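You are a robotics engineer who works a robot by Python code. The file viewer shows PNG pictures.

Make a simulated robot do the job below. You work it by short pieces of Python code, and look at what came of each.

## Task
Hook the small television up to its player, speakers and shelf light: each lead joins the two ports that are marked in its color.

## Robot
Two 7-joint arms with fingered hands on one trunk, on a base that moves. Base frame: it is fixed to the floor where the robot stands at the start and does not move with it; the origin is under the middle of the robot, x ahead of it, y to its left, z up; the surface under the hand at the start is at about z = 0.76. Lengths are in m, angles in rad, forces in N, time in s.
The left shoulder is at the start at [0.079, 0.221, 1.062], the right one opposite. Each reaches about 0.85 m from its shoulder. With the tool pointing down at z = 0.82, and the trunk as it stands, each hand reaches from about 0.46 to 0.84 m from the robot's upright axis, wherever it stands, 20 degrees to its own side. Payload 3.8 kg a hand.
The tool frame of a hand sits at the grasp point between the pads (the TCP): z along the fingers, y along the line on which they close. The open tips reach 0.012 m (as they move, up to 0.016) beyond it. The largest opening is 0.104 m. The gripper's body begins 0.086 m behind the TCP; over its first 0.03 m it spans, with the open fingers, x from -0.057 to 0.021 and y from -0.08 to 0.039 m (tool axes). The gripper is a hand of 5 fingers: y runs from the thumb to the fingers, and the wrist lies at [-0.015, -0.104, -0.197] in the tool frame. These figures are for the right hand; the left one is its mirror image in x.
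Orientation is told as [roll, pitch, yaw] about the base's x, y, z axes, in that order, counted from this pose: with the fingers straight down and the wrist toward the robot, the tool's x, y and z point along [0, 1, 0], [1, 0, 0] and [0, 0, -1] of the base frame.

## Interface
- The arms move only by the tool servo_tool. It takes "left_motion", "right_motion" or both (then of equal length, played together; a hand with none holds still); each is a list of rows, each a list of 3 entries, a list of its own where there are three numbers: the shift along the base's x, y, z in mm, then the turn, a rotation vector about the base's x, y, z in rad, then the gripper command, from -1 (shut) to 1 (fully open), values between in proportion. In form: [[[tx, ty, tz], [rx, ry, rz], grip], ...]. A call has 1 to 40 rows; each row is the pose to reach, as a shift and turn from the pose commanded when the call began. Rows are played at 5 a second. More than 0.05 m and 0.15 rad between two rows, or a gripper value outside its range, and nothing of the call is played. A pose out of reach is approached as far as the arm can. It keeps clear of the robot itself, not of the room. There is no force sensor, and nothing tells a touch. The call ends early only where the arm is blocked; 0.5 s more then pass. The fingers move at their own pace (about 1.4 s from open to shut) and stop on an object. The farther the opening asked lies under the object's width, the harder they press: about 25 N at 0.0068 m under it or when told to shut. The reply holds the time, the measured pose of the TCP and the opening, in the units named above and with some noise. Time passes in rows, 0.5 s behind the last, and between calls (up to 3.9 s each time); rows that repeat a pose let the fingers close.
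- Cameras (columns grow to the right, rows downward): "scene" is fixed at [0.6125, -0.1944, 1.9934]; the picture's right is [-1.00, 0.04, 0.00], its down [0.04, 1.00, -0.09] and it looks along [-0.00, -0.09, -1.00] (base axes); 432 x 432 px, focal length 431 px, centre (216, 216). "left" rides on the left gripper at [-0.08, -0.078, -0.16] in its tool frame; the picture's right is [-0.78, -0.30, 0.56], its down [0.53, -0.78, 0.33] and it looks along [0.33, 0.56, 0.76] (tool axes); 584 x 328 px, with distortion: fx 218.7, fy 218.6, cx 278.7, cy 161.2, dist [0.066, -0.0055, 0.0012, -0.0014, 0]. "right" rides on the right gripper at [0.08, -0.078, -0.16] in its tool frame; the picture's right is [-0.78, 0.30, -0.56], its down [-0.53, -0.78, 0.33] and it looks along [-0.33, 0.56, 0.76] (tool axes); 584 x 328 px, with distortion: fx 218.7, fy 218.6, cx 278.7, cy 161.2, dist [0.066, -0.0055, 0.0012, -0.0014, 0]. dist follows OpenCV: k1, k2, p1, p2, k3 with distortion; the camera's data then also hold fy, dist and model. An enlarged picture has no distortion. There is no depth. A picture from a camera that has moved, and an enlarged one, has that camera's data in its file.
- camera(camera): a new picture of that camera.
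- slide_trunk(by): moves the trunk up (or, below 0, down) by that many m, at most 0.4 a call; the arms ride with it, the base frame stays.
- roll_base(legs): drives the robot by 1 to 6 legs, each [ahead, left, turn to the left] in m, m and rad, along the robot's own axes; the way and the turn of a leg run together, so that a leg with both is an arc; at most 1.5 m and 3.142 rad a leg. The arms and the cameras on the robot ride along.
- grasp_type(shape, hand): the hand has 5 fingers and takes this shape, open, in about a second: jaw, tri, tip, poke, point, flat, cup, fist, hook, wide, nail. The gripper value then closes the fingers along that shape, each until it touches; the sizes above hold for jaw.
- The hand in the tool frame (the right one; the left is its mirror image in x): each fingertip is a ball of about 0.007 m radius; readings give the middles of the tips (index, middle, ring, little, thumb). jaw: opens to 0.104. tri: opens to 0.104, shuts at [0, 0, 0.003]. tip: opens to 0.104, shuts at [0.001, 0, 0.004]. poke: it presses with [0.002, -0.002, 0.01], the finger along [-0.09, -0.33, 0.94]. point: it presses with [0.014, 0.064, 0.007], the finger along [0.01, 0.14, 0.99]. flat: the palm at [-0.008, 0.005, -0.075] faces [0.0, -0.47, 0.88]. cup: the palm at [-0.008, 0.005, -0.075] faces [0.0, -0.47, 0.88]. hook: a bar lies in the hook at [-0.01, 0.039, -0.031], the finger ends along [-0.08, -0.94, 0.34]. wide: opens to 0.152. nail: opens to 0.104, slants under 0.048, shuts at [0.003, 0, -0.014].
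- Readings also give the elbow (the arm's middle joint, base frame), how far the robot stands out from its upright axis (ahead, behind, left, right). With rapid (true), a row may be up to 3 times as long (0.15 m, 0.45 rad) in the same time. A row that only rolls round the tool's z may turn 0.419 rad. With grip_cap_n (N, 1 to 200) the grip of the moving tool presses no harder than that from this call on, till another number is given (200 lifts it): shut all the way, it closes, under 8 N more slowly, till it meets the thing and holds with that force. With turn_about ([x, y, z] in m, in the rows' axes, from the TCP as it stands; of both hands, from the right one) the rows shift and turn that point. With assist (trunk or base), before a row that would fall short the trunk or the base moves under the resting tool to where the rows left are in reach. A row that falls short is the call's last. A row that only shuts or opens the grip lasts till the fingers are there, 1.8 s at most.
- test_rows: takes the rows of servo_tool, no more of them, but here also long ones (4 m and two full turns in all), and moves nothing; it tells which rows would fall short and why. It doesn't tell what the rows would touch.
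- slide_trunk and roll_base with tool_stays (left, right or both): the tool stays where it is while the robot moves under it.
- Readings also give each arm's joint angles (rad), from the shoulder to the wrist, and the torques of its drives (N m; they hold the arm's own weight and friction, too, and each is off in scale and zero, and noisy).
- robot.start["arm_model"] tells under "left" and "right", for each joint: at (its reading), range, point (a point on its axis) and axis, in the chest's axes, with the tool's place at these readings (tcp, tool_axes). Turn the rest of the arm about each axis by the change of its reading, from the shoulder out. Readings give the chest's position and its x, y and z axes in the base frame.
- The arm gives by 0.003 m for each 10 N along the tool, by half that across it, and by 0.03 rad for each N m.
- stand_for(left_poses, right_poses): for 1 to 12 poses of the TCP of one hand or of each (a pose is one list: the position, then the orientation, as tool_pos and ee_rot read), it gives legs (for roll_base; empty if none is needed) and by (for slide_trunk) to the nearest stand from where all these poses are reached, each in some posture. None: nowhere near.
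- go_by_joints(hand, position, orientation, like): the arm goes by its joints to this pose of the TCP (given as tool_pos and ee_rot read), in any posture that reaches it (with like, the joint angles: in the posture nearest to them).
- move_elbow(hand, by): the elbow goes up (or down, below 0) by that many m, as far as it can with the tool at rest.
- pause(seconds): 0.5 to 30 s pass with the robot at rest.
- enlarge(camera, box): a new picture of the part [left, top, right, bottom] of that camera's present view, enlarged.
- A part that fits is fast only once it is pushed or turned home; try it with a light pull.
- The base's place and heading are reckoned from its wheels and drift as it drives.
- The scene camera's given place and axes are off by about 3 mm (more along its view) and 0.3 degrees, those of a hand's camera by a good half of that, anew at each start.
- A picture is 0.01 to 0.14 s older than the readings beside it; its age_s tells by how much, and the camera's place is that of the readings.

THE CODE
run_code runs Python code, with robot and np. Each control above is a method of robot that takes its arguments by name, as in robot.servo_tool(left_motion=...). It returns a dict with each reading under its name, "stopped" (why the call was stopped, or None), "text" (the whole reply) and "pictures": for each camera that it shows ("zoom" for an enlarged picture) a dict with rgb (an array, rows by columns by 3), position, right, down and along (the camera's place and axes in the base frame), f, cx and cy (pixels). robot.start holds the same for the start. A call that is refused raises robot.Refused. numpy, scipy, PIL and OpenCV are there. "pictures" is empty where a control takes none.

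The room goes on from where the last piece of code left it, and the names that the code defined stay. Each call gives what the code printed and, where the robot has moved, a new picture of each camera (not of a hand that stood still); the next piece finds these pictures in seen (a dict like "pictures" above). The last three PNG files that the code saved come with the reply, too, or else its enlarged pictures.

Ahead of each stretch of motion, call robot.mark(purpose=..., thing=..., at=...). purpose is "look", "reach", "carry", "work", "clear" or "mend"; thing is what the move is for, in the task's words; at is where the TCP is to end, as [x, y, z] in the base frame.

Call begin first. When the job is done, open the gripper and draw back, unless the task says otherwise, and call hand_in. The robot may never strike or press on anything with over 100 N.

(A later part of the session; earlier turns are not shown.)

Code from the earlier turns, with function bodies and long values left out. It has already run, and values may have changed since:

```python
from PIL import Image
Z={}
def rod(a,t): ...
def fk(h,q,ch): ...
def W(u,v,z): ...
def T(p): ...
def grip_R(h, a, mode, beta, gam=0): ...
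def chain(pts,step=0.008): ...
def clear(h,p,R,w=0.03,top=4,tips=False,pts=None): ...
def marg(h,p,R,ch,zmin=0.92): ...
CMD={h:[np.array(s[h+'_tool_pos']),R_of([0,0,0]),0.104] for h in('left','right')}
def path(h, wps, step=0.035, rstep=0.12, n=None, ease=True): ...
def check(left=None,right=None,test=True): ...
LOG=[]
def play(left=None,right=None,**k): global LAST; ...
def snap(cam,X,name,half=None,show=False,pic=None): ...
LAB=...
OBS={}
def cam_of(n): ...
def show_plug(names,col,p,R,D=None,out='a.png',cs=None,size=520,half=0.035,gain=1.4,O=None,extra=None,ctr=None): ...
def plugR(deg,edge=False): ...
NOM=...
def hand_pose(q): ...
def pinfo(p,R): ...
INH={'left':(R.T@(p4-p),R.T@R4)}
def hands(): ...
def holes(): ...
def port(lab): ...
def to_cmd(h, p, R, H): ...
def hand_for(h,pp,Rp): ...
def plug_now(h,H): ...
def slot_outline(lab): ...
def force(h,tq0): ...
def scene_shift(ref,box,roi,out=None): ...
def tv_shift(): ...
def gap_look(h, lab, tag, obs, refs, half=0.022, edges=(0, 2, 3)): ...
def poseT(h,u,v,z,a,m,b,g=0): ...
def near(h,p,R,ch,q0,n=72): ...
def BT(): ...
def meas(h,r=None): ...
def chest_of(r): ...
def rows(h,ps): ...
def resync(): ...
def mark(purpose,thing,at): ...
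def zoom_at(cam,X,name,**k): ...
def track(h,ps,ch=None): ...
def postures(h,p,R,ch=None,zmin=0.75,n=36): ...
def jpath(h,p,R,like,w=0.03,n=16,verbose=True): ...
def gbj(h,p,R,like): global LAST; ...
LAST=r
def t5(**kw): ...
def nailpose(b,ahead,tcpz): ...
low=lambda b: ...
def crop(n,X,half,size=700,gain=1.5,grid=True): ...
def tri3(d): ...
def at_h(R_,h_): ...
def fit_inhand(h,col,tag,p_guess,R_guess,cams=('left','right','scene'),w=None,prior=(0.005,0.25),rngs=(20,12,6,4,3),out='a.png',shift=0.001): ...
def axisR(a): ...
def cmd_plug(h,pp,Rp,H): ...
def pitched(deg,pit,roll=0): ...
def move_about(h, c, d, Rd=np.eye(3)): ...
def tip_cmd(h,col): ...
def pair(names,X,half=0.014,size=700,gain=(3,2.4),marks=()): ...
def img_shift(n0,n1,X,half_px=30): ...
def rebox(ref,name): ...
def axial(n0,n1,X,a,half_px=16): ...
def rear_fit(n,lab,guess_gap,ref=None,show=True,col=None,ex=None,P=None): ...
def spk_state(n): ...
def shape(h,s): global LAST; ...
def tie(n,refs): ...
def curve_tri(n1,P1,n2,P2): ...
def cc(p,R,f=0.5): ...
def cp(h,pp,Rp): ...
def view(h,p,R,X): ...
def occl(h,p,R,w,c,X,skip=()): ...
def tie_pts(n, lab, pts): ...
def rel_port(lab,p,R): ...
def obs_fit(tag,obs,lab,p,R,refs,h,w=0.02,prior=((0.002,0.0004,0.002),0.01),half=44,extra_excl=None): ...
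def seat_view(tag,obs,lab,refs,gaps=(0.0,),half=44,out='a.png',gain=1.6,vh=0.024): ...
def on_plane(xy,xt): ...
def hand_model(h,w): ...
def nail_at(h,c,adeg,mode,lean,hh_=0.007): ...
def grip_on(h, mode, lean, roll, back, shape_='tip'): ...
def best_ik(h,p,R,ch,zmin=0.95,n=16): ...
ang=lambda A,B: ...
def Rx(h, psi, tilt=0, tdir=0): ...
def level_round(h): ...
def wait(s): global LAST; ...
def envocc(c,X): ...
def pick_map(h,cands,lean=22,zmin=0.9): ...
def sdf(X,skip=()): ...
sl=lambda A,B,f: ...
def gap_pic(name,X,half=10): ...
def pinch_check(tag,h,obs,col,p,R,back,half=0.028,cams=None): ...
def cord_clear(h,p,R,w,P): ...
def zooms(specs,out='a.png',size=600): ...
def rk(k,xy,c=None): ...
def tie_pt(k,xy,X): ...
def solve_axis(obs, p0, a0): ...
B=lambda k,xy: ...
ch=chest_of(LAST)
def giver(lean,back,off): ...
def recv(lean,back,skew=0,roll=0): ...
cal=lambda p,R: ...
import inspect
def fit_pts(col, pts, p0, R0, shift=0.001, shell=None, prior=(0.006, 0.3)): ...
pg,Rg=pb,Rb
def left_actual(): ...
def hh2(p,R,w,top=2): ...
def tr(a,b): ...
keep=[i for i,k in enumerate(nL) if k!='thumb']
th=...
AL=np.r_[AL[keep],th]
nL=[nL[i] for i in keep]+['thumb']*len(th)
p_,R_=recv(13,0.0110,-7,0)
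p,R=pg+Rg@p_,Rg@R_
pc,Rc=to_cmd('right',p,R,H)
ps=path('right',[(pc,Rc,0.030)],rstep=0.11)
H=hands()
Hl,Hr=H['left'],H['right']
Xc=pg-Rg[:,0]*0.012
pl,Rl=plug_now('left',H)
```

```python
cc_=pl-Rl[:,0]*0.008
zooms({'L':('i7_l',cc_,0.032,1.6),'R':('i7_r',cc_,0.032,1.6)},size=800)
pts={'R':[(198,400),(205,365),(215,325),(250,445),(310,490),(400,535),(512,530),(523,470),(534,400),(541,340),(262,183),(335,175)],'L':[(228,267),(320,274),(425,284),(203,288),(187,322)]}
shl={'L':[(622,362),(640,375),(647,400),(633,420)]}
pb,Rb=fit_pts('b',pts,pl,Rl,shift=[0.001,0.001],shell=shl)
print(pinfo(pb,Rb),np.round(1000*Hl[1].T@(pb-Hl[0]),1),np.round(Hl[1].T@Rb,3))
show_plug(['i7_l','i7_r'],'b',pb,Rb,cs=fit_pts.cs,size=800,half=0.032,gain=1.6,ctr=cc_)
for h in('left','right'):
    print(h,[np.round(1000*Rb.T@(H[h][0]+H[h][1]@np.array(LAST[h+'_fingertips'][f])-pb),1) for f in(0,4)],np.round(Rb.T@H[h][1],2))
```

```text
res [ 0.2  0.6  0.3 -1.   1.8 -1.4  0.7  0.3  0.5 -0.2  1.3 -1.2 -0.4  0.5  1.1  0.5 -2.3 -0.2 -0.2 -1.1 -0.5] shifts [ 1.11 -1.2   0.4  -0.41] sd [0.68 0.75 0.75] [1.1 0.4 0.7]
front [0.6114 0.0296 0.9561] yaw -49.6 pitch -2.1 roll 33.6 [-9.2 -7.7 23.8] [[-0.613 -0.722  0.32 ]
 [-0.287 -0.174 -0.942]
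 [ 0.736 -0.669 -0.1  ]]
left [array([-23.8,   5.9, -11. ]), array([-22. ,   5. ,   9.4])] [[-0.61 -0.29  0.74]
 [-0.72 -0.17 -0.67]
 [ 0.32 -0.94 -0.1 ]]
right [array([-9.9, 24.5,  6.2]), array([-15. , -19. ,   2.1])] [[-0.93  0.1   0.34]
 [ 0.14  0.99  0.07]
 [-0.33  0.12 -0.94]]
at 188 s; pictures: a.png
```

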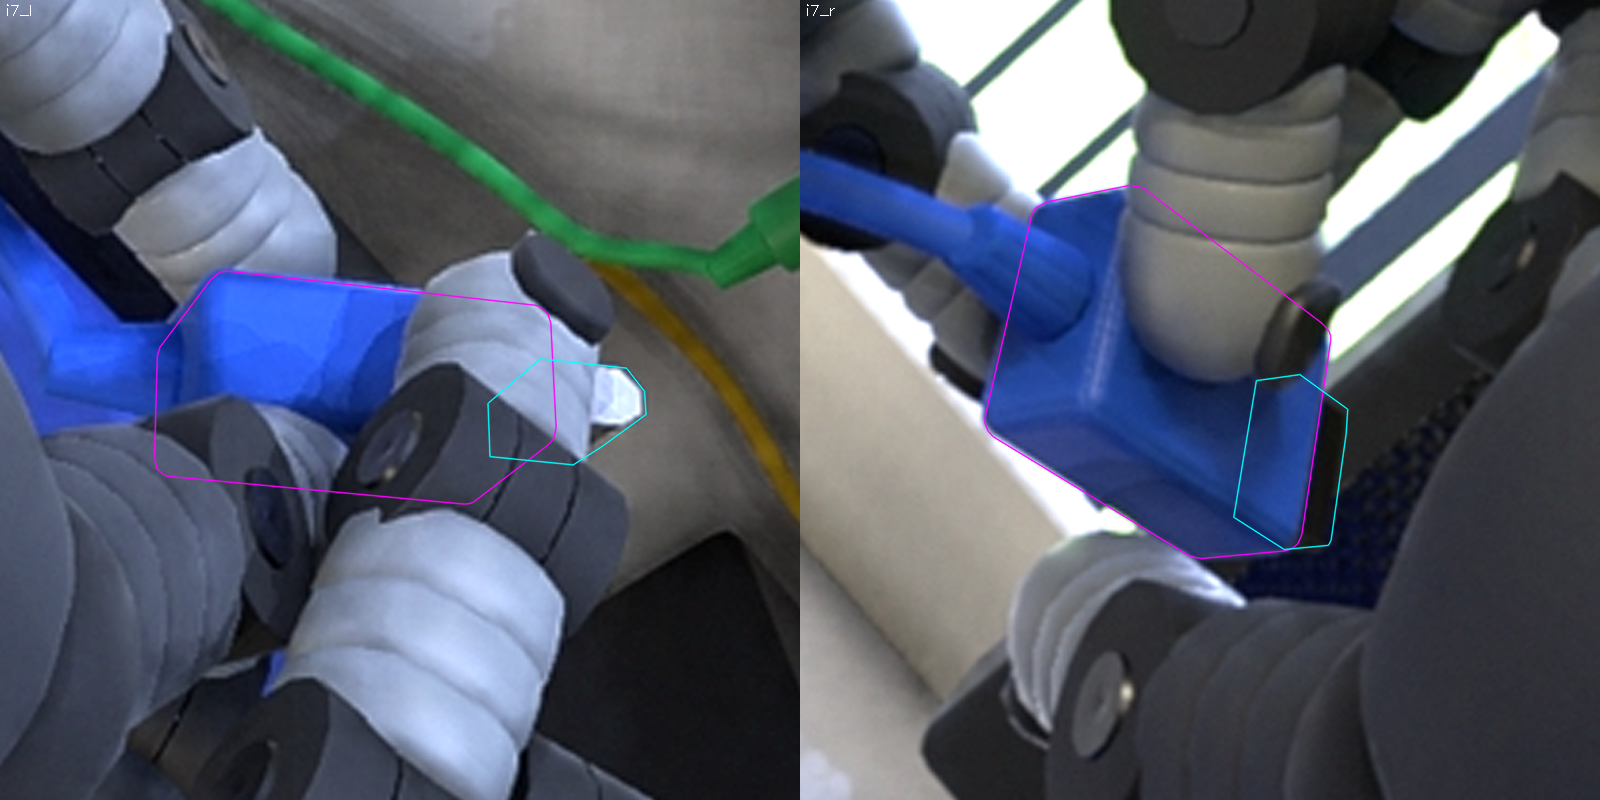

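```python
pg,Rg=pb,Rb;INH['left']=(Hl[1].T@(pb-Hl[0]),Hl[1].T@Rb)
def left_actual():
    A,n=hand_model('left',0.010);A=A.copy();ft=np.array(LAST['left_fingertips']);di=ft[0]-A[0,:3]
    for i,k in enumerate(n):
        if k in('itip','index'):A[i,:3]+=di*np.clip((A[i,2]+0.085)/0.088,0,1)
    A[1,:3]=ft[4];A[:2,3]=0.007;keep=[i for i,k in enumerate(n) if k!='thumb']
    th=np.array(chain([(*ft[4],.007),(ft[4][0]*0.6,-0.0163,-0.0165,.0088),(0.0,-0.032,-0.048,.012),(-0.004,-0.028,-0.072,.019)],step=0.004))
    return np.r_[A[keep],th],[n[i] for i in keep]+['thumb']*len(th)
AL,nL=left_actual()
print('now',hh2(*Hr,0.034))
ftr=np.array(LAST['right_fingertips']);mid=(ftr[0]+ftr[4])/2;print(mid)
for lean,skew,roll in((20,-6,0),(17,-6,0),(15,-6,0),(15,-6,2),(13,-6,2)):
    p_,R_=recv(lean,0.011,skew,roll);R=Rg@R_;p=pg-Rg[:,0]*0.011-R@np.array([-0.0003,-0.001,0.0036])
    print(lean,skew,roll,round(ang(R,Hr[1]),1),np.round(1000*Rg.T@(p-Hr[0]),1),hh2(p,R,0.034),hh2(p,R,0.021))
```

```text
now [('thumb/index', 2.8), ('thumb/itip', 7.1)]
[-0.0003  0.0002  0.0034]
20 -6 0 6.7 [ 1.6 -1.2 -3.9] [('thumb/index', 1.6), ('thumb/itip', 9.9)] [('thumb/index', 0.9), ('ttip/itip', 5.6)]
17 -6 0 7.2 [ 1.7 -1.3 -3.8] [('thumb/index', 3.3), ('thumb/itip', 9.8)] [('thumb/index', 2.2), ('thumb/itip', 5.6)]
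15 -6 0 8.1 [ 1.8 -1.3 -3.8] [('thumb/index', 4.3), ('thumb/itip', 9.8)] [('thumb/index', 2.9), ('ttip/itip', 5.5)]
15 -6 2 6.6 [ 1.8 -1.4 -3.8] [('thumb/index', 4.3), ('thumb/itip', 9.4)] [('thumb/index', 2.7), ('thumb/itip', 5.2)]
13 -6 2 8.1 [ 2.  -1.4 -3.7] [('thumb/index', 5.2), ('thumb/itip', 9.4)] [('thumb/index', 3.2), ('thumb/itip', 5.2)]
at 188 s; pictures: none, as the robot has not moved
```

```python
p_,R_=recv(17,0.011,-4.5,0.5);R=Rg@R_;p=pg-Rg[:,0]*0.011-R@np.array([-0.0003,-0.0005,0.0036])
print(hh2(p,R,0.021))
pc,Rc=to_cmd('right',p,R,H)
play(right=path('right',[(pc,Rc,0.026)],n=2))
H=hands();Hl,Hr=H['left'],H['right']
snap('left',Xc,'i8_l',half=55);snap('right',Xc,'i8_r',half=55)
pl,Rl=plug_now('left',H)
show_plug(['i8_l','i8_r'],'b',pl,Rl,size=800,half=0.032,gain=1.6,ctr=cc_)
for h in('left','right'):
    print(h,np.round(np.array(LAST[h+'_fingertips'])[[0,4]]*1000,1),[np.round(1000*Rl.T@(H[h][0]+H[h][1]@np.array(LAST[h+'_fingertips'][f])-pl),1) for f in(0,4)])
```

```text
[('thumb/index', 1.2), ('thumb/itip', 4.9)]
right T [0.6046 0.0385 0.9575] err mm [1.1 0.5 1.8] rot [-1.833 -1.353 -1.833] w 0.0235 q [ 1.82  0.17 -1.58  1.83  0.39 -0.96  1.17] elb [ 0.33 -0.36  1.07]
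left [[ -2.3   8.5   3.4]
 [ -2.3 -11.9   2.8]] [array([-23.8,   5.9, -11. ]), array([-18.4,   9.8,   8.3])]
right [[  0.1  20.1   3.8]
 [ -0.1 -18.4   2.6]] [array([-9.8, 22.3, -1.6]), array([-12.9, -16.1,  -0.7])]
at 189 s; pictures: scene, right, a.png
```

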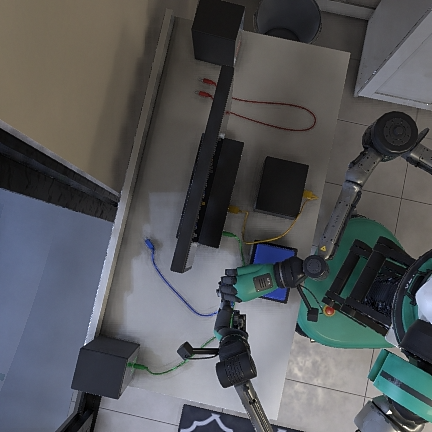

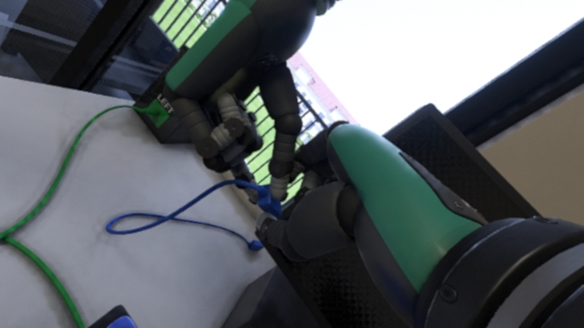

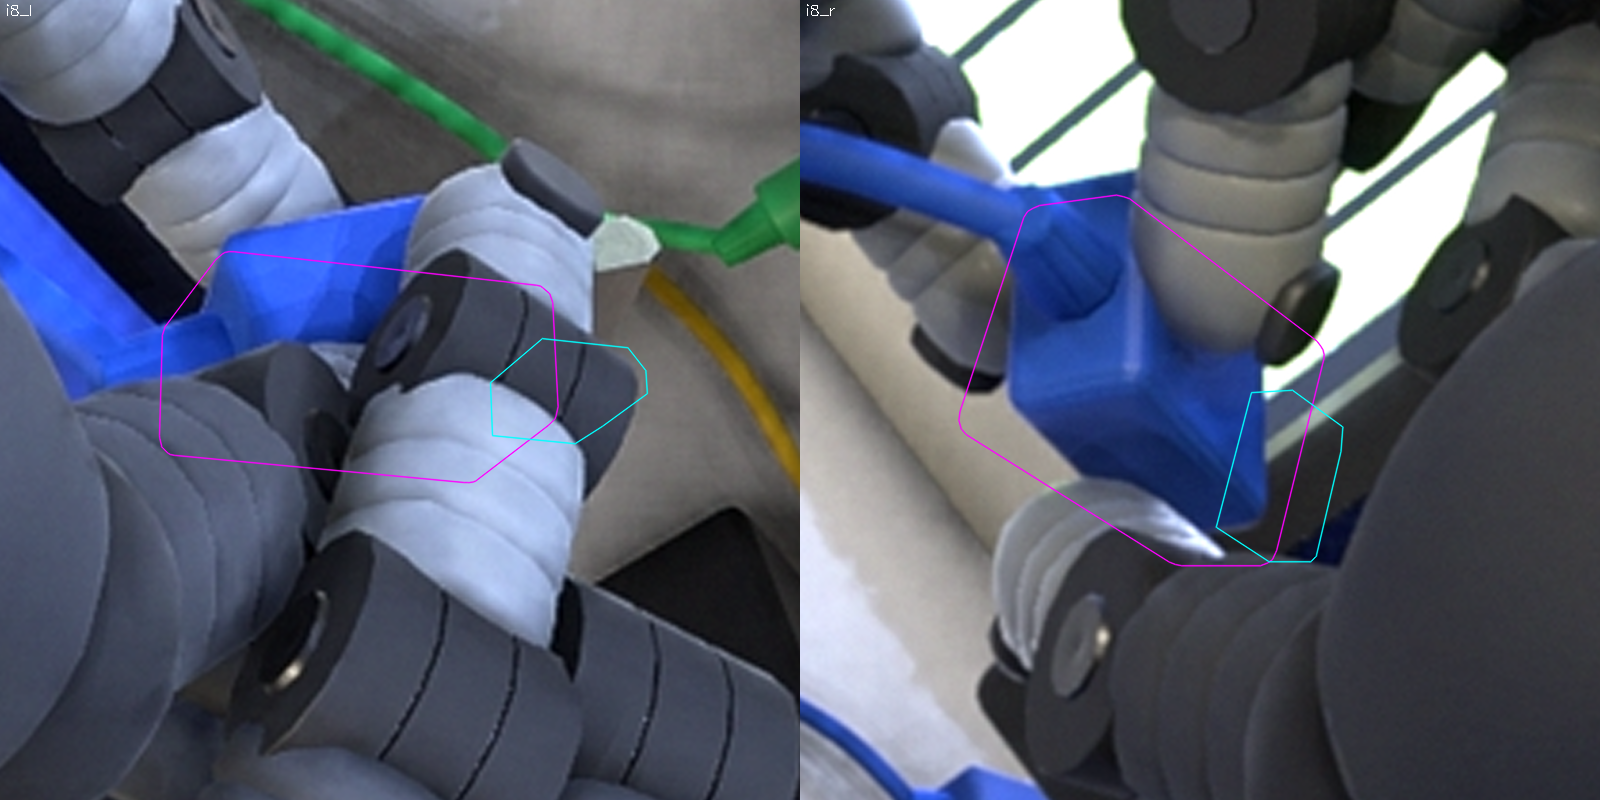

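```python
for r in LOG[-14:]:
    print(round(r['clock'],1),r['left_shape'],np.round(np.array(r['left_fingertips'])[[0,4]].ravel()*1000,1),r['left_width'],'|',r['right_shape'],np.round(np.array(r['right_fingertips'])[[0,4]].ravel()*1000,1))
zooms({'L':('i8_l',cc_,0.032,1.6),'R':('i8_r',cc_,0.032,1.6)},size=800)
pts={'R':[(210,395),(211,340),(214,280),(240,435),(275,472),(445,526),(466,505),(464,440),(460,370),(250,187),(330,174)],'L':[(240,230),(330,211),(415,196),(222,248),(206,300)]}
shl={'L':[(612,213),(640,221),(660,247),(640,290),(615,325)]}
pb,Rb=fit_pts('b',pts,pl-Rl[:,2]*0.005,Rl@rod(np.array([0,1.,0]),0.25),shift=[0.001,0.001],shell=shl)
print(pinfo(pb,Rb),np.round(1000*Hl[1].T@(pb-Hl[0]),1),np.round(Hl[1].T@Rb,3))
show_plug(['i8_l','i8_r'],'b',pb,Rb,cs=fit_pts.cs,size=800,half=0.032,gain=1.6,ctr=cc_)
for h in('left','right'):
    print(h,[np.round(1000*Rb.T@(H[h][0]+H[h][1]@np.array(LAST[h+'_fingertips'][f])-pb),1) for f in(0,4)],np.round(Rb.T@H[h][1],2))
```

```text
161.2 nail [ -3.7   7.1 -13.6  -3.6  -9.4 -15.4] 0.0035 | tip [ -0.2  22.6   3.7  -0.4 -24.2   3.6]
162.5 nail [ -3.7   6.1 -15.3  -2.5 -11.3 -14.9] 0.0045 | tip [ -0.2  22.6   3.7  -0.4 -24.2   3.6]
163.5 nail [ -5.4   5.  -14.8  -3.5  -9.5 -15.7] 0.0013 | tip [ -0.2  22.6   3.7  -0.4 -24.2   3.6]
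164.4 nail [ -7.5   5.  -12.8  -0.9 -10.4 -15.7] 0.0001 | tip [ -0.2  22.6   3.7  -0.4 -24.2   3.6]
166.3 nail [ -1.8  18.8 -14.9  -1.9 -20.1 -15.5] 0.0241 | tip [ -0.2  22.6   3.7  -0.4 -24.2   3.6]
170.6 nail [ -1.8  18.8 -14.9  -1.9 -20.1 -15.5] 0.0241 | tip [ -0.2  22.6   3.7  -0.4 -24.2   3.6]
171.5 tip [ -0.2  54.8   3.5  -1.1 -57.8   2.2] 0.0927 | tip [ -0.2  22.6   3.7  -0.4 -24.2   3.6]
176.7 tip [  0.7  16.6   4.    0.2 -17.7   2.6] 0.0219 | tip [ -0.2  22.6   3.7  -0.4 -24.2   3.6]
178.1 tip [ -1.    9.    3.5   1.  -11.5   2.3] 0.008 | tip [ -0.2  22.6   3.7  -0.4 -24.2   3.6]
179.2 tip [ -1.5   8.    2.7   4.  -10.8   3.2] 0.0052 | tip [ -0.2  22.6   3.7  -0.4 -24.2   3.6]
183.1 tip [ -1.5   7.9   3.9   0.3 -11.7   3.3] 0.0043 | tip [ -0.2  22.6   3.7  -0.4 -24.2   3.6]
186.1 tip [ -2.3   8.5   3.4   6.3 -11.4   1.8] 0.0031 | tip [ -0.4  22.1   4.    0.4 -24.2   4.1]
188.1 tip [ -2.3   8.5   3.4   3.7 -11.1   3.3] 0.0034 | tip [ -0.4  22.1   4.   -0.3 -21.8   2.8]
189.0 tip [ -2.3   8.5   3.4  -2.3 -11.9   2.8] 0.0038 | tip [  0.1  20.1   3.8  -0.1 -18.4   2.6]
res [-0.2  0.5  0.5 -0.7  0.1 -0.1  0.6  0.3 -0.7  0.5 -1.1 -0.3  0.3 -0.2 -0.3  0.1 -0.  -0.1  0.1  0.6 -0.9] shifts [-0.07 -0.14 -0.08  0.03] sd [0.73 0.72 0.74] [0.9 0.3 0.6]
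front [0.6179 0.0332 0.9498] yaw -39.4 pitch -16.2 roll 19.6 [-14.5  -1.7  23.3] [[-0.685 -0.725 -0.076]
 [ 0.005  0.1   -0.995]
 [ 0.729 -0.682 -0.065]]
left [array([-22.8,   5.8,  -9.8]), array([-23.3,   4.2,  10.5])] [[-0.68  0.    0.73]
 [-0.72  0.1  -0.68]
 [-0.08 -0.99 -0.07]]
right [array([-12.1,  17.9,   7.3]), array([-15.6, -19. ,  -3.2])] [[-0.83  0.08  0.56]
 [ 0.23  0.95  0.21]
 [-0.51  0.3  -0.8 ]]
at 189 s; pictures: a.png
```

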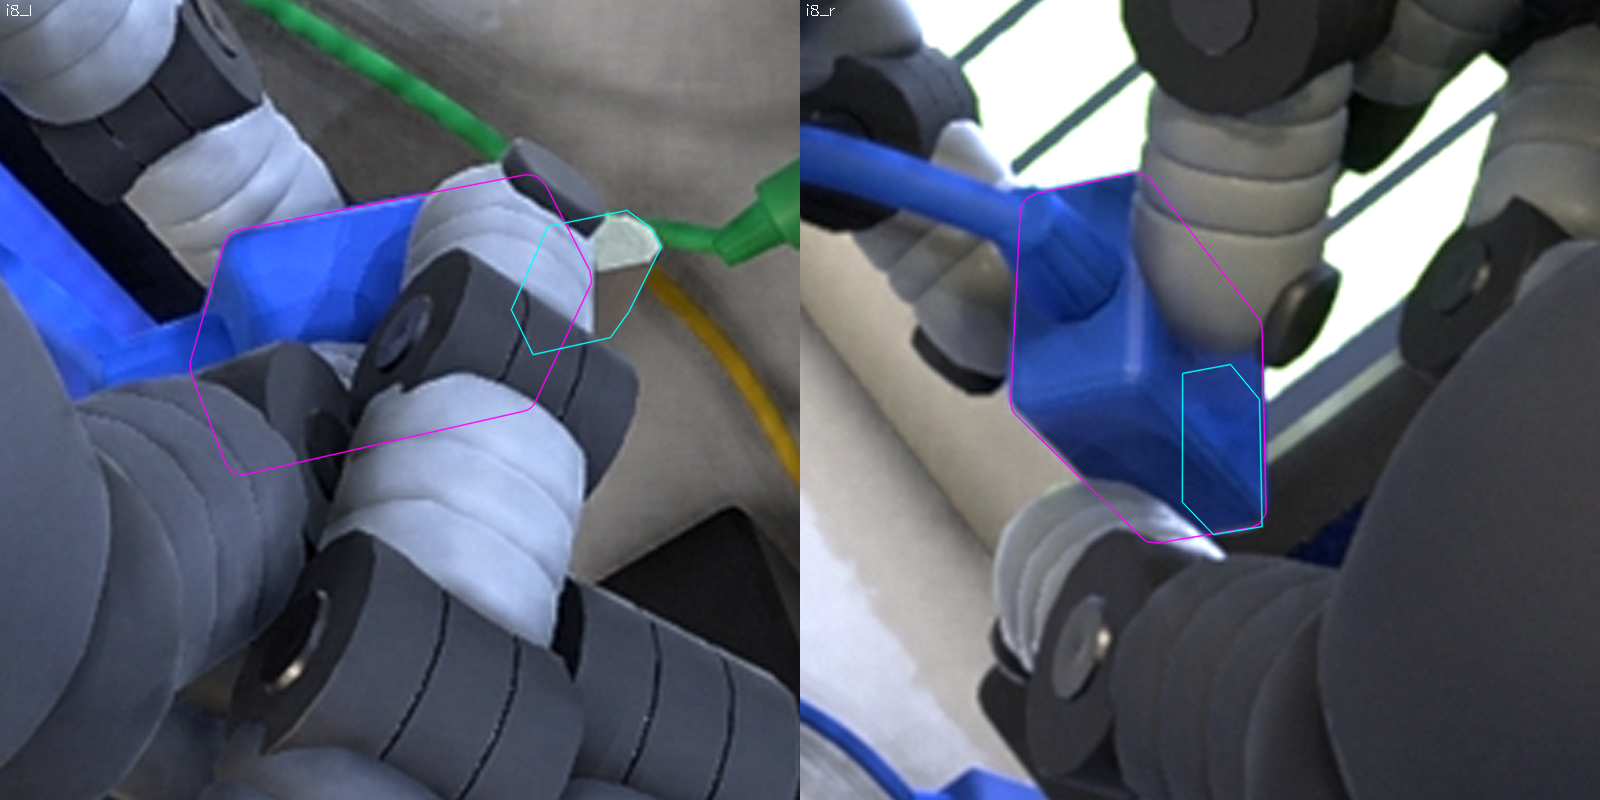

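```python
pg,Rg=pb,Rb;INH['left']=(Hl[1].T@(pb-Hl[0]),Hl[1].T@Rb)
p,R,w=CMD['right'];c_=p+R@np.array([0,0,0.0035])
q=move_about('right',c_,-Rg[:,2]*0.001,rod(Rg[:,0],np.radians(-3)))
print('y after',np.round(Rg.T@(q[1]@CMD['right'][1].T@Hr[1])[:,1],2))
play(right=[(q[0],q[1],0.024),(q[0],q[1],0.0),(q[0],q[1],0.0)],grip_cap_n=7)
H=hands();Hl,Hr=H['left'],H['right']
snap('left',Xc,'i9_l',half=55);snap('right',Xc,'i9_r',half=55)
pl,Rl=plug_now('left',H)
show_plug(['i9_l','i9_r'],'b',pl,Rl,size=800,half=0.032,gain=1.6,ctr=cc_)
for h in('left','right'):
    print(h,np.round(np.array(LAST[h+'_fingertips'])[[0,4]]*1000,1),[np.round(1000*Rl.T@(H[h][0]+H[h][1]@np.array(LAST[h+'_fingertips'][f])-pl),1) for f in(0,4)])
```

```text
y after [0.08 0.97 0.25]
right T [0.605  0.0401 0.9567] err mm [1.4 1.7 1.8] rot [-1.886 -1.426 -1.721] w 0.0147 q [ 1.84  0.16 -1.58  1.81  0.48 -0.96  1.12] elb [ 0.33 -0.36  1.07]
left [[ -1.7   8.4   4.6]
 [  0.2 -10.1   2.8]] [array([-22.3,   4.5,  -9.8]), array([-25. ,   2.5,   8.6])]
right [[ -0.2  15.2   4.3]
 [ -1.3 -15.4   2.6]] [array([-12.2,  11.3,   5.5]), array([-14.6, -18.7,  -0.3])]
at 190 s; pictures: scene, right, a.png
```

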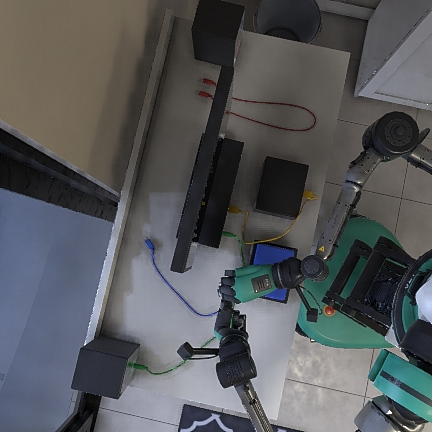

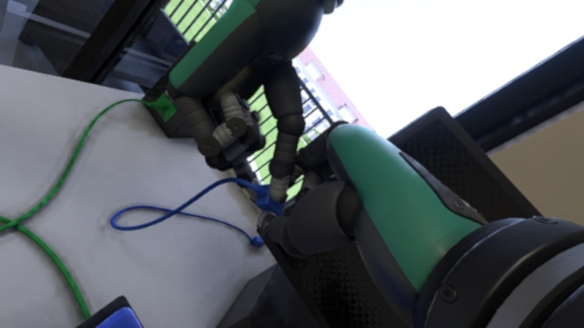

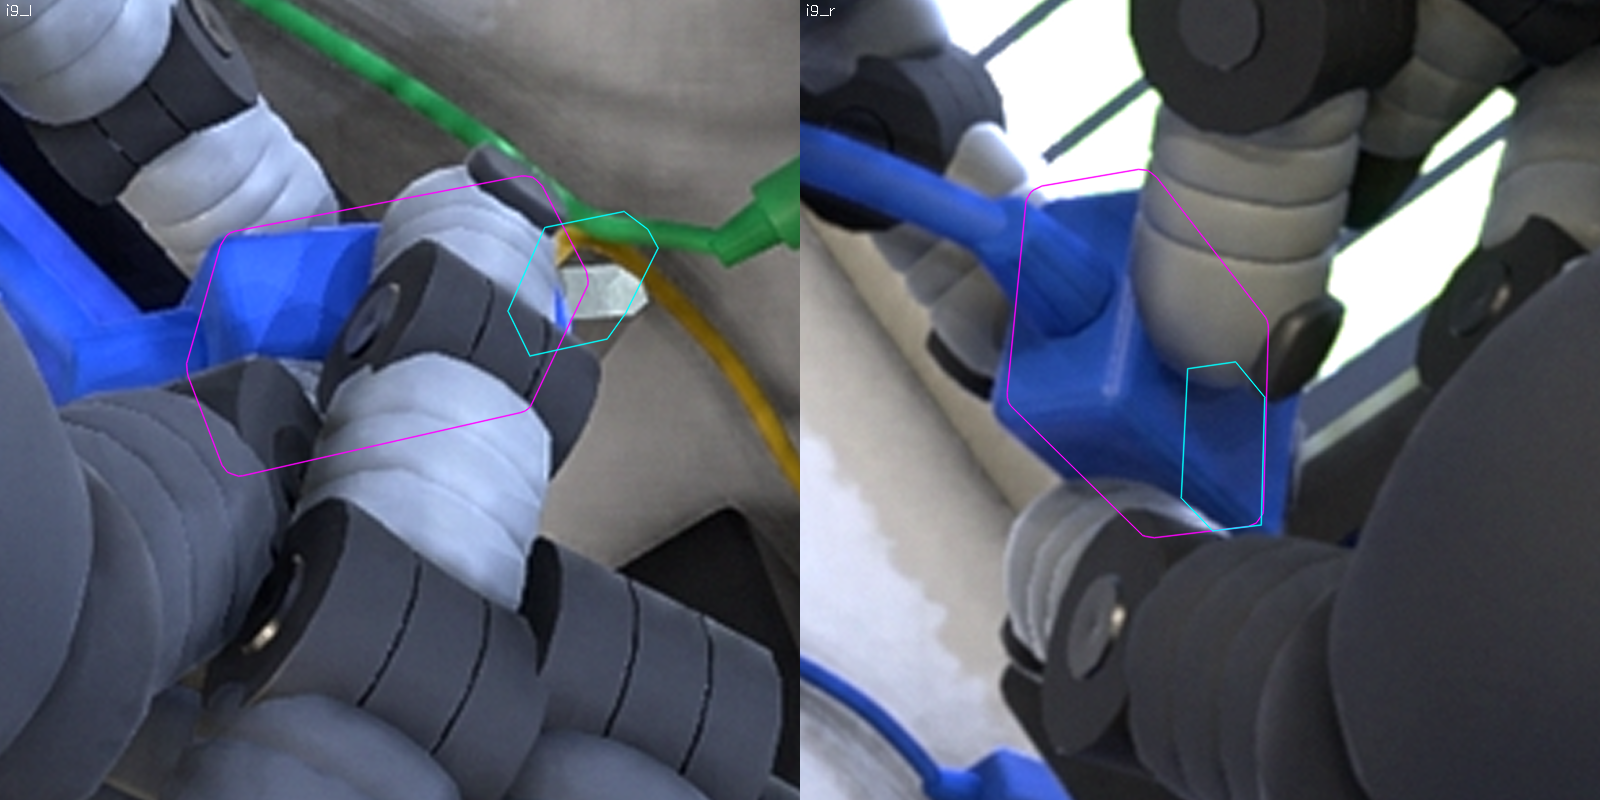

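```python
zooms({'L':('i9_l',cc_,0.032,1.6),'R':('i9_r',cc_,0.032,1.6)},size=800)
pts={'R':[(195,405),(202,360),(210,300),(225,440),(265,477),(484,525),(490,470),(499,400),(255,201),(335,190)],'L':[(230,233),(300,228),(375,224),(210,250),(186,300)]}
shl={'L':[(580,265),(625,267),(648,298),(625,325),(600,345)]}
pb,Rb=fit_pts('b',pts,pl,Rl,shift=[0.001,0.001],shell=shl)
print(pinfo(pb,Rb),np.round(1000*Hl[1].T@(pb-Hl[0]),1),np.round(Hl[1].T@Rb,3))
show_plug(['i9_l','i9_r'],'b',pb,Rb,cs=fit_pts.cs,size=800,half=0.032,gain=1.6,ctr=cc_)
for h in('left','right'):
    print(h,[np.round(1000*Rb.T@(H[h][0]+H[h][1]@np.array(LAST[h+'_fingertips'][f])-pb),1) for f in(0,4)],np.round(Rb.T@H[h][1],2))
```

```text
res [-0.6  0.9  3.5 -1.1 -0.2  2.   0.8 -0.2 -0.8 -0.7 -0.1 -0.  -0.4 -0.3 -0.7 -0.9 -0.   1.3 -0.2 -2.8] shifts [ 1.3  -0.36 -0.24 -1.15] sd [0.79 0.73 0.77] [1.1 0.5 0.9]
front [0.6143 0.031  0.9509] yaw -44.4 pitch -11.4 roll 25.4 [-11.2  -4.   24.7] [[-0.65  -0.755  0.087]
 [-0.105 -0.024 -0.994]
 [ 0.752 -0.656 -0.063]]
left [array([-22.6,   5.7, -10.2]), array([-23.2,   5.9,   8.4])] [[-0.65 -0.1   0.75]
 [-0.75 -0.02 -0.66]
 [ 0.09 -0.99 -0.06]]
right [array([-11.2,  14.8,   3. ]), array([-12.7, -15.8,   1.1])] [[-0.89  0.06  0.46]
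 [ 0.11  0.99  0.09]
 [-0.45  0.13 -0.88]]
at 190 s; pictures: a.png
```

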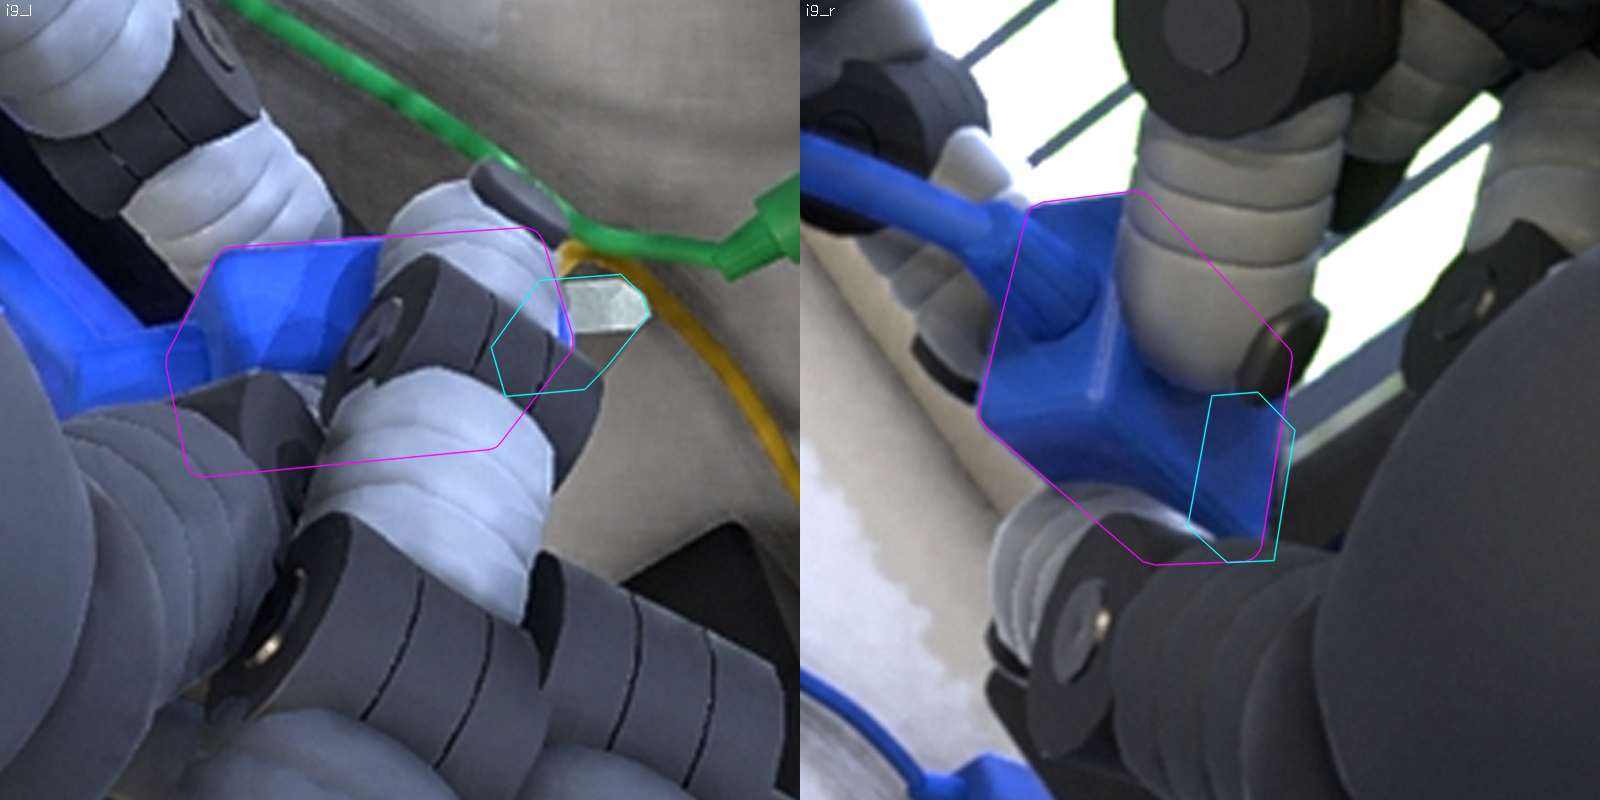

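```python
pg,Rg=pb,Rb;INH['left']=(Hl[1].T@(pb-Hl[0]),Hl[1].T@Rb);INH['right']=(Hr[1].T@(pb-Hr[0]),Hr[1].T@Rb)
q=robot.enlarge(camera='scene',box=[120,170,330,380])['pictures']['zoom'];Image.fromarray(q['rgb']).resize((900,900),Image.BICUBIC).save('b.png')
snap('scene',W(0.84,-0.01,0.766),'bA1',half=22)
zooms({'S':('bA1',W(0.84,-0.01,0.766),0.05,1.5)},size=800)
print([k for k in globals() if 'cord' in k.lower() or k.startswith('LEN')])
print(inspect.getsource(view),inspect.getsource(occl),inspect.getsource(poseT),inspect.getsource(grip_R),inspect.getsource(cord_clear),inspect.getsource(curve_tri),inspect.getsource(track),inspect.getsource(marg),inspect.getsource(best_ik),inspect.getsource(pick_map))
print(T(Z['bA1']['position']),T(cam_of('bA1')['position']))
```

```text
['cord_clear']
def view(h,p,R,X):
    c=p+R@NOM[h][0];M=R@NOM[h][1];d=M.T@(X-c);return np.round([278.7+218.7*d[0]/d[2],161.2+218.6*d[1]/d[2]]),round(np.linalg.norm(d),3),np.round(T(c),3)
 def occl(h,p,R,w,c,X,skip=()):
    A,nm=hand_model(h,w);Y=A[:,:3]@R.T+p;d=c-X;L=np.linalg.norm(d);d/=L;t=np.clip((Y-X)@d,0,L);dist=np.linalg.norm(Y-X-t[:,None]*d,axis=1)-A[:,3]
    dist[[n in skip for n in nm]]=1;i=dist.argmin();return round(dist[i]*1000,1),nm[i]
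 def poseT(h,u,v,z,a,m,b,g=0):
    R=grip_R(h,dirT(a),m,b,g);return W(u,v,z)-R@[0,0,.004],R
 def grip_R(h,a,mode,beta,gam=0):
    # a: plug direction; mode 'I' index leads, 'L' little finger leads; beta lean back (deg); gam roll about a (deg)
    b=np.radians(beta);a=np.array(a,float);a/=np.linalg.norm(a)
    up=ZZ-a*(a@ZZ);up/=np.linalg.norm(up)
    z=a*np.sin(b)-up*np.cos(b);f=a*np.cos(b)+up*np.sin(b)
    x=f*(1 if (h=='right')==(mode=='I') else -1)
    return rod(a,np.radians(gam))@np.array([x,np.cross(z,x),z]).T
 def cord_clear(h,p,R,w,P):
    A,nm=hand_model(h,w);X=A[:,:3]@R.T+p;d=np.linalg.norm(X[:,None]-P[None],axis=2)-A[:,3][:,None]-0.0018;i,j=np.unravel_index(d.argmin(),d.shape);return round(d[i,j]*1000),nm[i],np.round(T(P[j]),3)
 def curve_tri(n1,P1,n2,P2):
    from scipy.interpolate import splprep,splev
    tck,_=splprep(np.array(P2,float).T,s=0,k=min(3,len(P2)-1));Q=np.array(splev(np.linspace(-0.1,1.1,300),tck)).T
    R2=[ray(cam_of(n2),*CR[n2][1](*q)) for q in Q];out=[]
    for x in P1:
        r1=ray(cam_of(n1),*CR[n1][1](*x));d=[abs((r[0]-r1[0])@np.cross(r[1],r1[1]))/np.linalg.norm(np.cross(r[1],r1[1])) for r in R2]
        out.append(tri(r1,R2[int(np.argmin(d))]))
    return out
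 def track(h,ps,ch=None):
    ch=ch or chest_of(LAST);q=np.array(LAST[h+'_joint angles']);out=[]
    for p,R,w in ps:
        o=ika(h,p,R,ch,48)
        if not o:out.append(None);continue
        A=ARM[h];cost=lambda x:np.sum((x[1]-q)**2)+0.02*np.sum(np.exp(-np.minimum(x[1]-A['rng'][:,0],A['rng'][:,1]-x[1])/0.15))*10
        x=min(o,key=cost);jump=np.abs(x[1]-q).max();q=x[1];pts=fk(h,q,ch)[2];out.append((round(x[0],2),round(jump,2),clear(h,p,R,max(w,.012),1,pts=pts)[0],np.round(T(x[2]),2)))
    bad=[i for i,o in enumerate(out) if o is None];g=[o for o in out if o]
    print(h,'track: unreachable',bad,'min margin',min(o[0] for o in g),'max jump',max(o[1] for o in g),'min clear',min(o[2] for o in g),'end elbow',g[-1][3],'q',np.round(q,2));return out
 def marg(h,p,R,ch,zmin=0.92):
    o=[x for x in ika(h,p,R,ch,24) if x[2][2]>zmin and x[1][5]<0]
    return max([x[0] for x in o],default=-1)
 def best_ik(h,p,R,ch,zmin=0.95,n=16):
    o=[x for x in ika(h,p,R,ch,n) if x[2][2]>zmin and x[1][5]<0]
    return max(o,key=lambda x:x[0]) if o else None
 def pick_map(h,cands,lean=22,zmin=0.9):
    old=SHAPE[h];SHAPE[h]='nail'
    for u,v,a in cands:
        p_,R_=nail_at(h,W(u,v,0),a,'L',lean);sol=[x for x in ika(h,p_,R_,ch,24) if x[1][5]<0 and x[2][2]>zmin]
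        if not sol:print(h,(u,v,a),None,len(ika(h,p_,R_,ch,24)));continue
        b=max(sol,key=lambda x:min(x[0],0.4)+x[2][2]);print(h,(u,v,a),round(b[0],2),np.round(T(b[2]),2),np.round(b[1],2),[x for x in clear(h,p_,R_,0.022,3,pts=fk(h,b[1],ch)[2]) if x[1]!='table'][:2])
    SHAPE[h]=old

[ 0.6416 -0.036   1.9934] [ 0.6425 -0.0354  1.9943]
at 190 s; pictures: b.png, a.png
```

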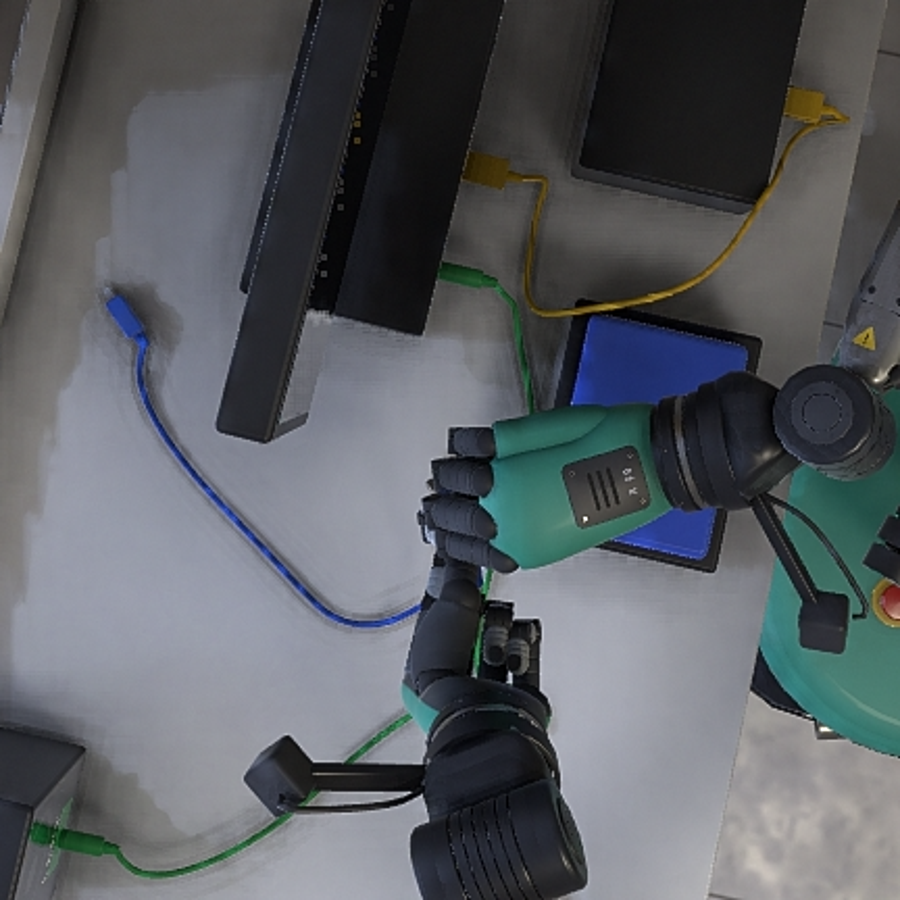

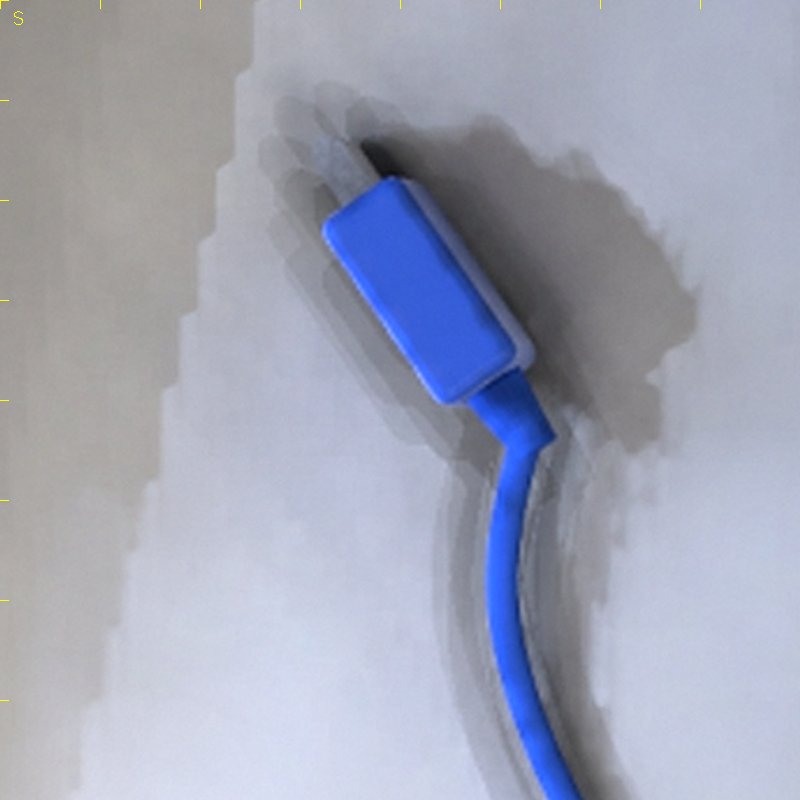

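```python
def left_open(dw):
    A,n=left_actual();A=A.copy()
    for i,k in enumerate(n):
        f=np.clip((A[i,2]+0.085)/0.088,0,1)
        if k in('thumb','ttip'):A[i,1]-=dw*f
        if k in('index','itip'):A[i,1]+=dw*f
    return A,n
Hl0=Hl
for dw,bk,sd in((0,0,0),(0.003,0,0),(0.005,0,0),(0.005,0.004,0),(0.005,0.004,0.003),(0.005,0.012,0),(0.005,0.012,0.005),(0.005,0.03,0),(0.005,0.03,0.01)):
    AL,nL=left_open(dw);Hl=(Hl0[0]-Hl0[1][:,2]*bk+Hl0[1][:,0]*sd,Hl0[1]);print(dw,bk,sd,hh2(*Hr,0.021))
Hl=Hl0
print('left axes in table',[T(Hl[1][:,i]) for i in range(3)],'elbow',T(np.array(LAST['left_elbow'])),LAST['left_joint angles'])
P,a=port('tvb');Rp=plugR(LAB['tvb']['yaw'])
for g in(0.0,0.025):
    p,R=hand_for('right',P-a*g,Rp);b=best_ik('right',p,R,ch)
    print(g,T(p),clear('right',p,R,0.018,4,pts=fk('right',b[1],ch)[2]),round(b[0],2),np.round(b[1],2),T(b[2]))
    c=cam_of('bA1')['position']
    for X in(P-a*g,P-a*g+a*0.009,P):print('  scene occl',occl('right',p,R,0.018,c,X),'own',occl('right',p,R,0.018,p+R@NOM['right'][0],X,skip=('cam',)),view('right',p,R,X)[:2])
```

```text
0 0 0 [('thumb/index', -0.6), ('ttip/itip', 1.7)]
0.003 0 0 [('thumb/index', -1.7), ('thumb/itip', 2.8)]
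0.005 0 0 [('thumb/index', -2.4), ('ttip/index', 2.7)]
0.005 0.004 0 [('thumb/index', -1.5), ('ttip/index', 1.3)]
0.005 0.004 0.003 [('thumb/index', 1.0), ('ttip/index', 4.2)]
0.005 0.012 0 [('thumb/index', 0.2), ('ttip/index', 0.4)]
0.005 0.012 0.005 [('thumb/index', 4.5), ('ttip/index', 5.1)]
0.005 0.03 0 [('ttip/index', 7.3), ('thumb/index', 7.3)]
0.005 0.03 0.01 [('ttip/index', 13.5), ('thumb/index', 13.5)]
left axes in table [array([-0.9932, -0.034 , -0.1113]), array([ 0.0808,  0.4869, -0.8697]), array([ 0.0837, -0.8728, -0.4808])] elbow [0.3476 0.4135 1.0587] [1.559, 1.393, -1.061, 2.026, 1.794, -1.415, 2.532]
0.0 [ 0.6223 -0.2361  0.8039] [(5, 'tvbase', 'itip'), (15, 'player', 'thumb'), (30, 'yplug', 'index'), (41, 'screen', 'little')] 0.9 [ 1.55  0.69 -1.45  1.48  1.96 -0.77 -1.42] [ 0.2326 -0.4809  1.0012]
  scene occl (np.float64(-1.0), 'ring') own (np.float64(4.1), 'ttip') (array([277., 208.]), np.float64(0.209))
  scene occl (np.float64(3.8), 'little') own (np.float64(3.0), 'thumb') (array([282., 212.]), np.float64(0.216))
  scene occl (np.float64(-1.0), 'ring') own (np.float64(4.1), 'ttip') (array([277., 208.]), np.float64(0.209))
0.025 [ 0.5973 -0.2355  0.8039] [(-3, 'player', 'thumb'), (28, 'tvbase', 'ring'), (30, 'yplug', 'index'), (44, 'table', 'thumb')] 0.91 [ 1.57  0.77 -1.5   1.6   1.95 -0.73 -1.37] [ 0.2149 -0.4952  1.0081]
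  scene occl (np.float64(0.1), 'ring') own (np.float64(4.1), 'ttip') (array([277., 208.]), np.float64(0.209))
  scene occl (np.float64(4.8), 'little') own (np.float64(3.0), 'thumb') (array([282., 212.]), np.float64(0.216))
  scene occl (np.float64(17.7), 'little') own (np.float64(-2.4), 'thumb') (array([288., 219.]), np.float64(0.229))
at 190 s; pictures: none, as the robot has not moved
```

```python
seenp=[]
for n,q in Z.items():
    if q.get('cam')=='left':
        c=cam_of(n);X=T(c['position']);al=T(c['along'])
        if X[1]<0.2 and al[1]<-0.3:
            key=tuple(np.round(X,2))
            if key not in seenp:
                seenp.append(key);ph,Rh=hand_pose(q);print(n,q['base'],X,np.round(al,2),'tcp',T(ph),'z',np.round(T(Rh[:,2]),2),'x',np.round(T(Rh[:,0]),2),np.round(q['last']['left_joint angles'],2),[k[1] for k in OBS if k[0]==n])
print({k:(T(v['c']),round(v['yaw'],1),v.get('w'),v.get('h')) for k,v in LAB.items()})
```

```text
f4_l_pl 1 [ 0.3782 -0.0804  1.0715] [ 0.49 -0.52 -0.7 ] tcp [ 0.4856 -0.1519  0.9226] z [ 0.11 -0.03 -0.99] x [0.98 0.14 0.11] [ 1.55  0.76 -1.12  2.15  1.31 -1.24  0.2 ] ['pl']
f5_l_pl 1 [ 0.2572 -0.1675  0.92  ] [ 0.64 -0.57 -0.51] tcp [ 0.399  -0.2497  0.8108] z [ 0.4  -0.07 -0.92] x [0.92 0.1  0.39] [ 1.44  0.39 -1.54  2.19  0.49 -1.24  0.55] []
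f7_l 1 [ 0.2793 -0.1749  0.9109] [ 0.65 -0.56 -0.52] tcp [ 0.4223 -0.2541  0.8009] z [ 0.4  -0.06 -0.92] x [0.91 0.1  0.39] [ 1.45  0.4  -1.54  2.13  0.52 -1.19  0.52] []
f9_l 1 [ 0.2864 -0.1727  0.9129] [ 0.65 -0.56 -0.52] tcp [ 0.4291 -0.2524  0.8029] z [ 0.4  -0.06 -0.92] x [0.92 0.1  0.39] [ 1.45  0.42 -1.54  2.12  0.53 -1.16  0.5 ] []
h12_l 1 [ 0.4736 -0.0111  0.9126] [ 0.58 -0.59 -0.56] tcp [ 0.6076 -0.0987  0.7978] z [ 0.41 -0.03 -0.91] x [ 0.91 -0.05  0.41] [ 1.22  0.89 -1.11  1.95  1.11 -0.93 -0.47] []
h13_L 1 [ 0.4711 -0.0161  0.9076] [ 0.61 -0.56 -0.56] tcp [ 0.609  -0.0964  0.7921] z [ 0.4  -0.01 -0.91] x [ 0.91 -0.    0.4 ] [ 1.21  0.89 -1.12  1.96  1.05 -0.93 -0.4 ] []
h14_L 1 [ 0.4757 -0.0181  0.9002] [ 0.63 -0.56 -0.54] tcp [ 0.618  -0.0981  0.7899] z [ 0.44 -0.   -0.9 ] x [ 0.9  -0.    0.44] [ 1.2   0.88 -1.12  1.95  1.01 -0.91 -0.4 ] []
h16_L 1 [ 0.4672 -0.0177  0.9012] [ 0.63 -0.56 -0.54] tcp [ 0.6096 -0.0978  0.7911] z [ 0.44 -0.01 -0.9 ] x [ 0.9  -0.    0.44] [ 1.19  0.89 -1.12  1.98  0.99 -0.92 -0.38] []
i1_l 1 [0.7477 0.1022 0.9825] [ 0.47 -0.46 -0.75] tcp [0.8113 0.018  0.8161] z [-0.15 -0.74 -0.66] x [ 0.13  0.64 -0.75] [ 1.24  0.85 -0.98  1.06  1.94 -0.73  0.16] []
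i2_l 1 [0.744  0.0821 0.941 ] [ 0.47 -0.46 -0.75] tcp [ 0.8074 -0.0024  0.7747] z [-0.15 -0.74 -0.66] x [ 0.13  0.64 -0.75] [ 1.19  0.78 -0.96  1.02  1.93 -0.67  0.11] []
i4_l 1 [0.6607 0.1592 1.1158] [-0.22 -0.41 -0.89] tcp [0.6011 0.0535 0.9605] z [ 0.08 -0.87 -0.48] x [-0.99 -0.03 -0.11] [ 1.52  1.39 -1.01  2.03  1.79 -1.43  2.54] []
i8_l 1 [0.6608 0.1595 1.1134] [-0.22 -0.41 -0.89] tcp [0.6017 0.0539 0.9579] z [ 0.08 -0.87 -0.48] x [-0.99 -0.03 -0.11] [ 1.56  1.39 -1.06  2.02  1.79 -1.42  2.53] []
{'spkL': (array([0.8021, 0.3046, 0.7974]), np.float64(-0.5), None, None), 'tvg': (array([ 0.6404, -0.0958,  0.7971]), np.float64(-1.5), None, None), 'tvy': (array([ 0.6385, -0.1658,  0.7971]), np.float64(-1.5), None, None), 'tvb': (array([ 0.6367, -0.2358,  0.7971]), np.float64(-1.5), None, None), 'tvr': (array([ 0.6349, -0.3059,  0.7971]), np.float64(-1.5), None, None), 'pl': (array([ 0.4456, -0.2498,  0.7969]), np.float64(-0.7), None, None), 'li': (array([ 0.4349, -0.0186,  0.7967]), np.float64(-0.6), None, None), 'spkR': (array([ 0.7083, -0.6309,  0.7965]), np.float64(-3.5), None, None)}
at 190 s; pictures: none, as the robot has not moved
```

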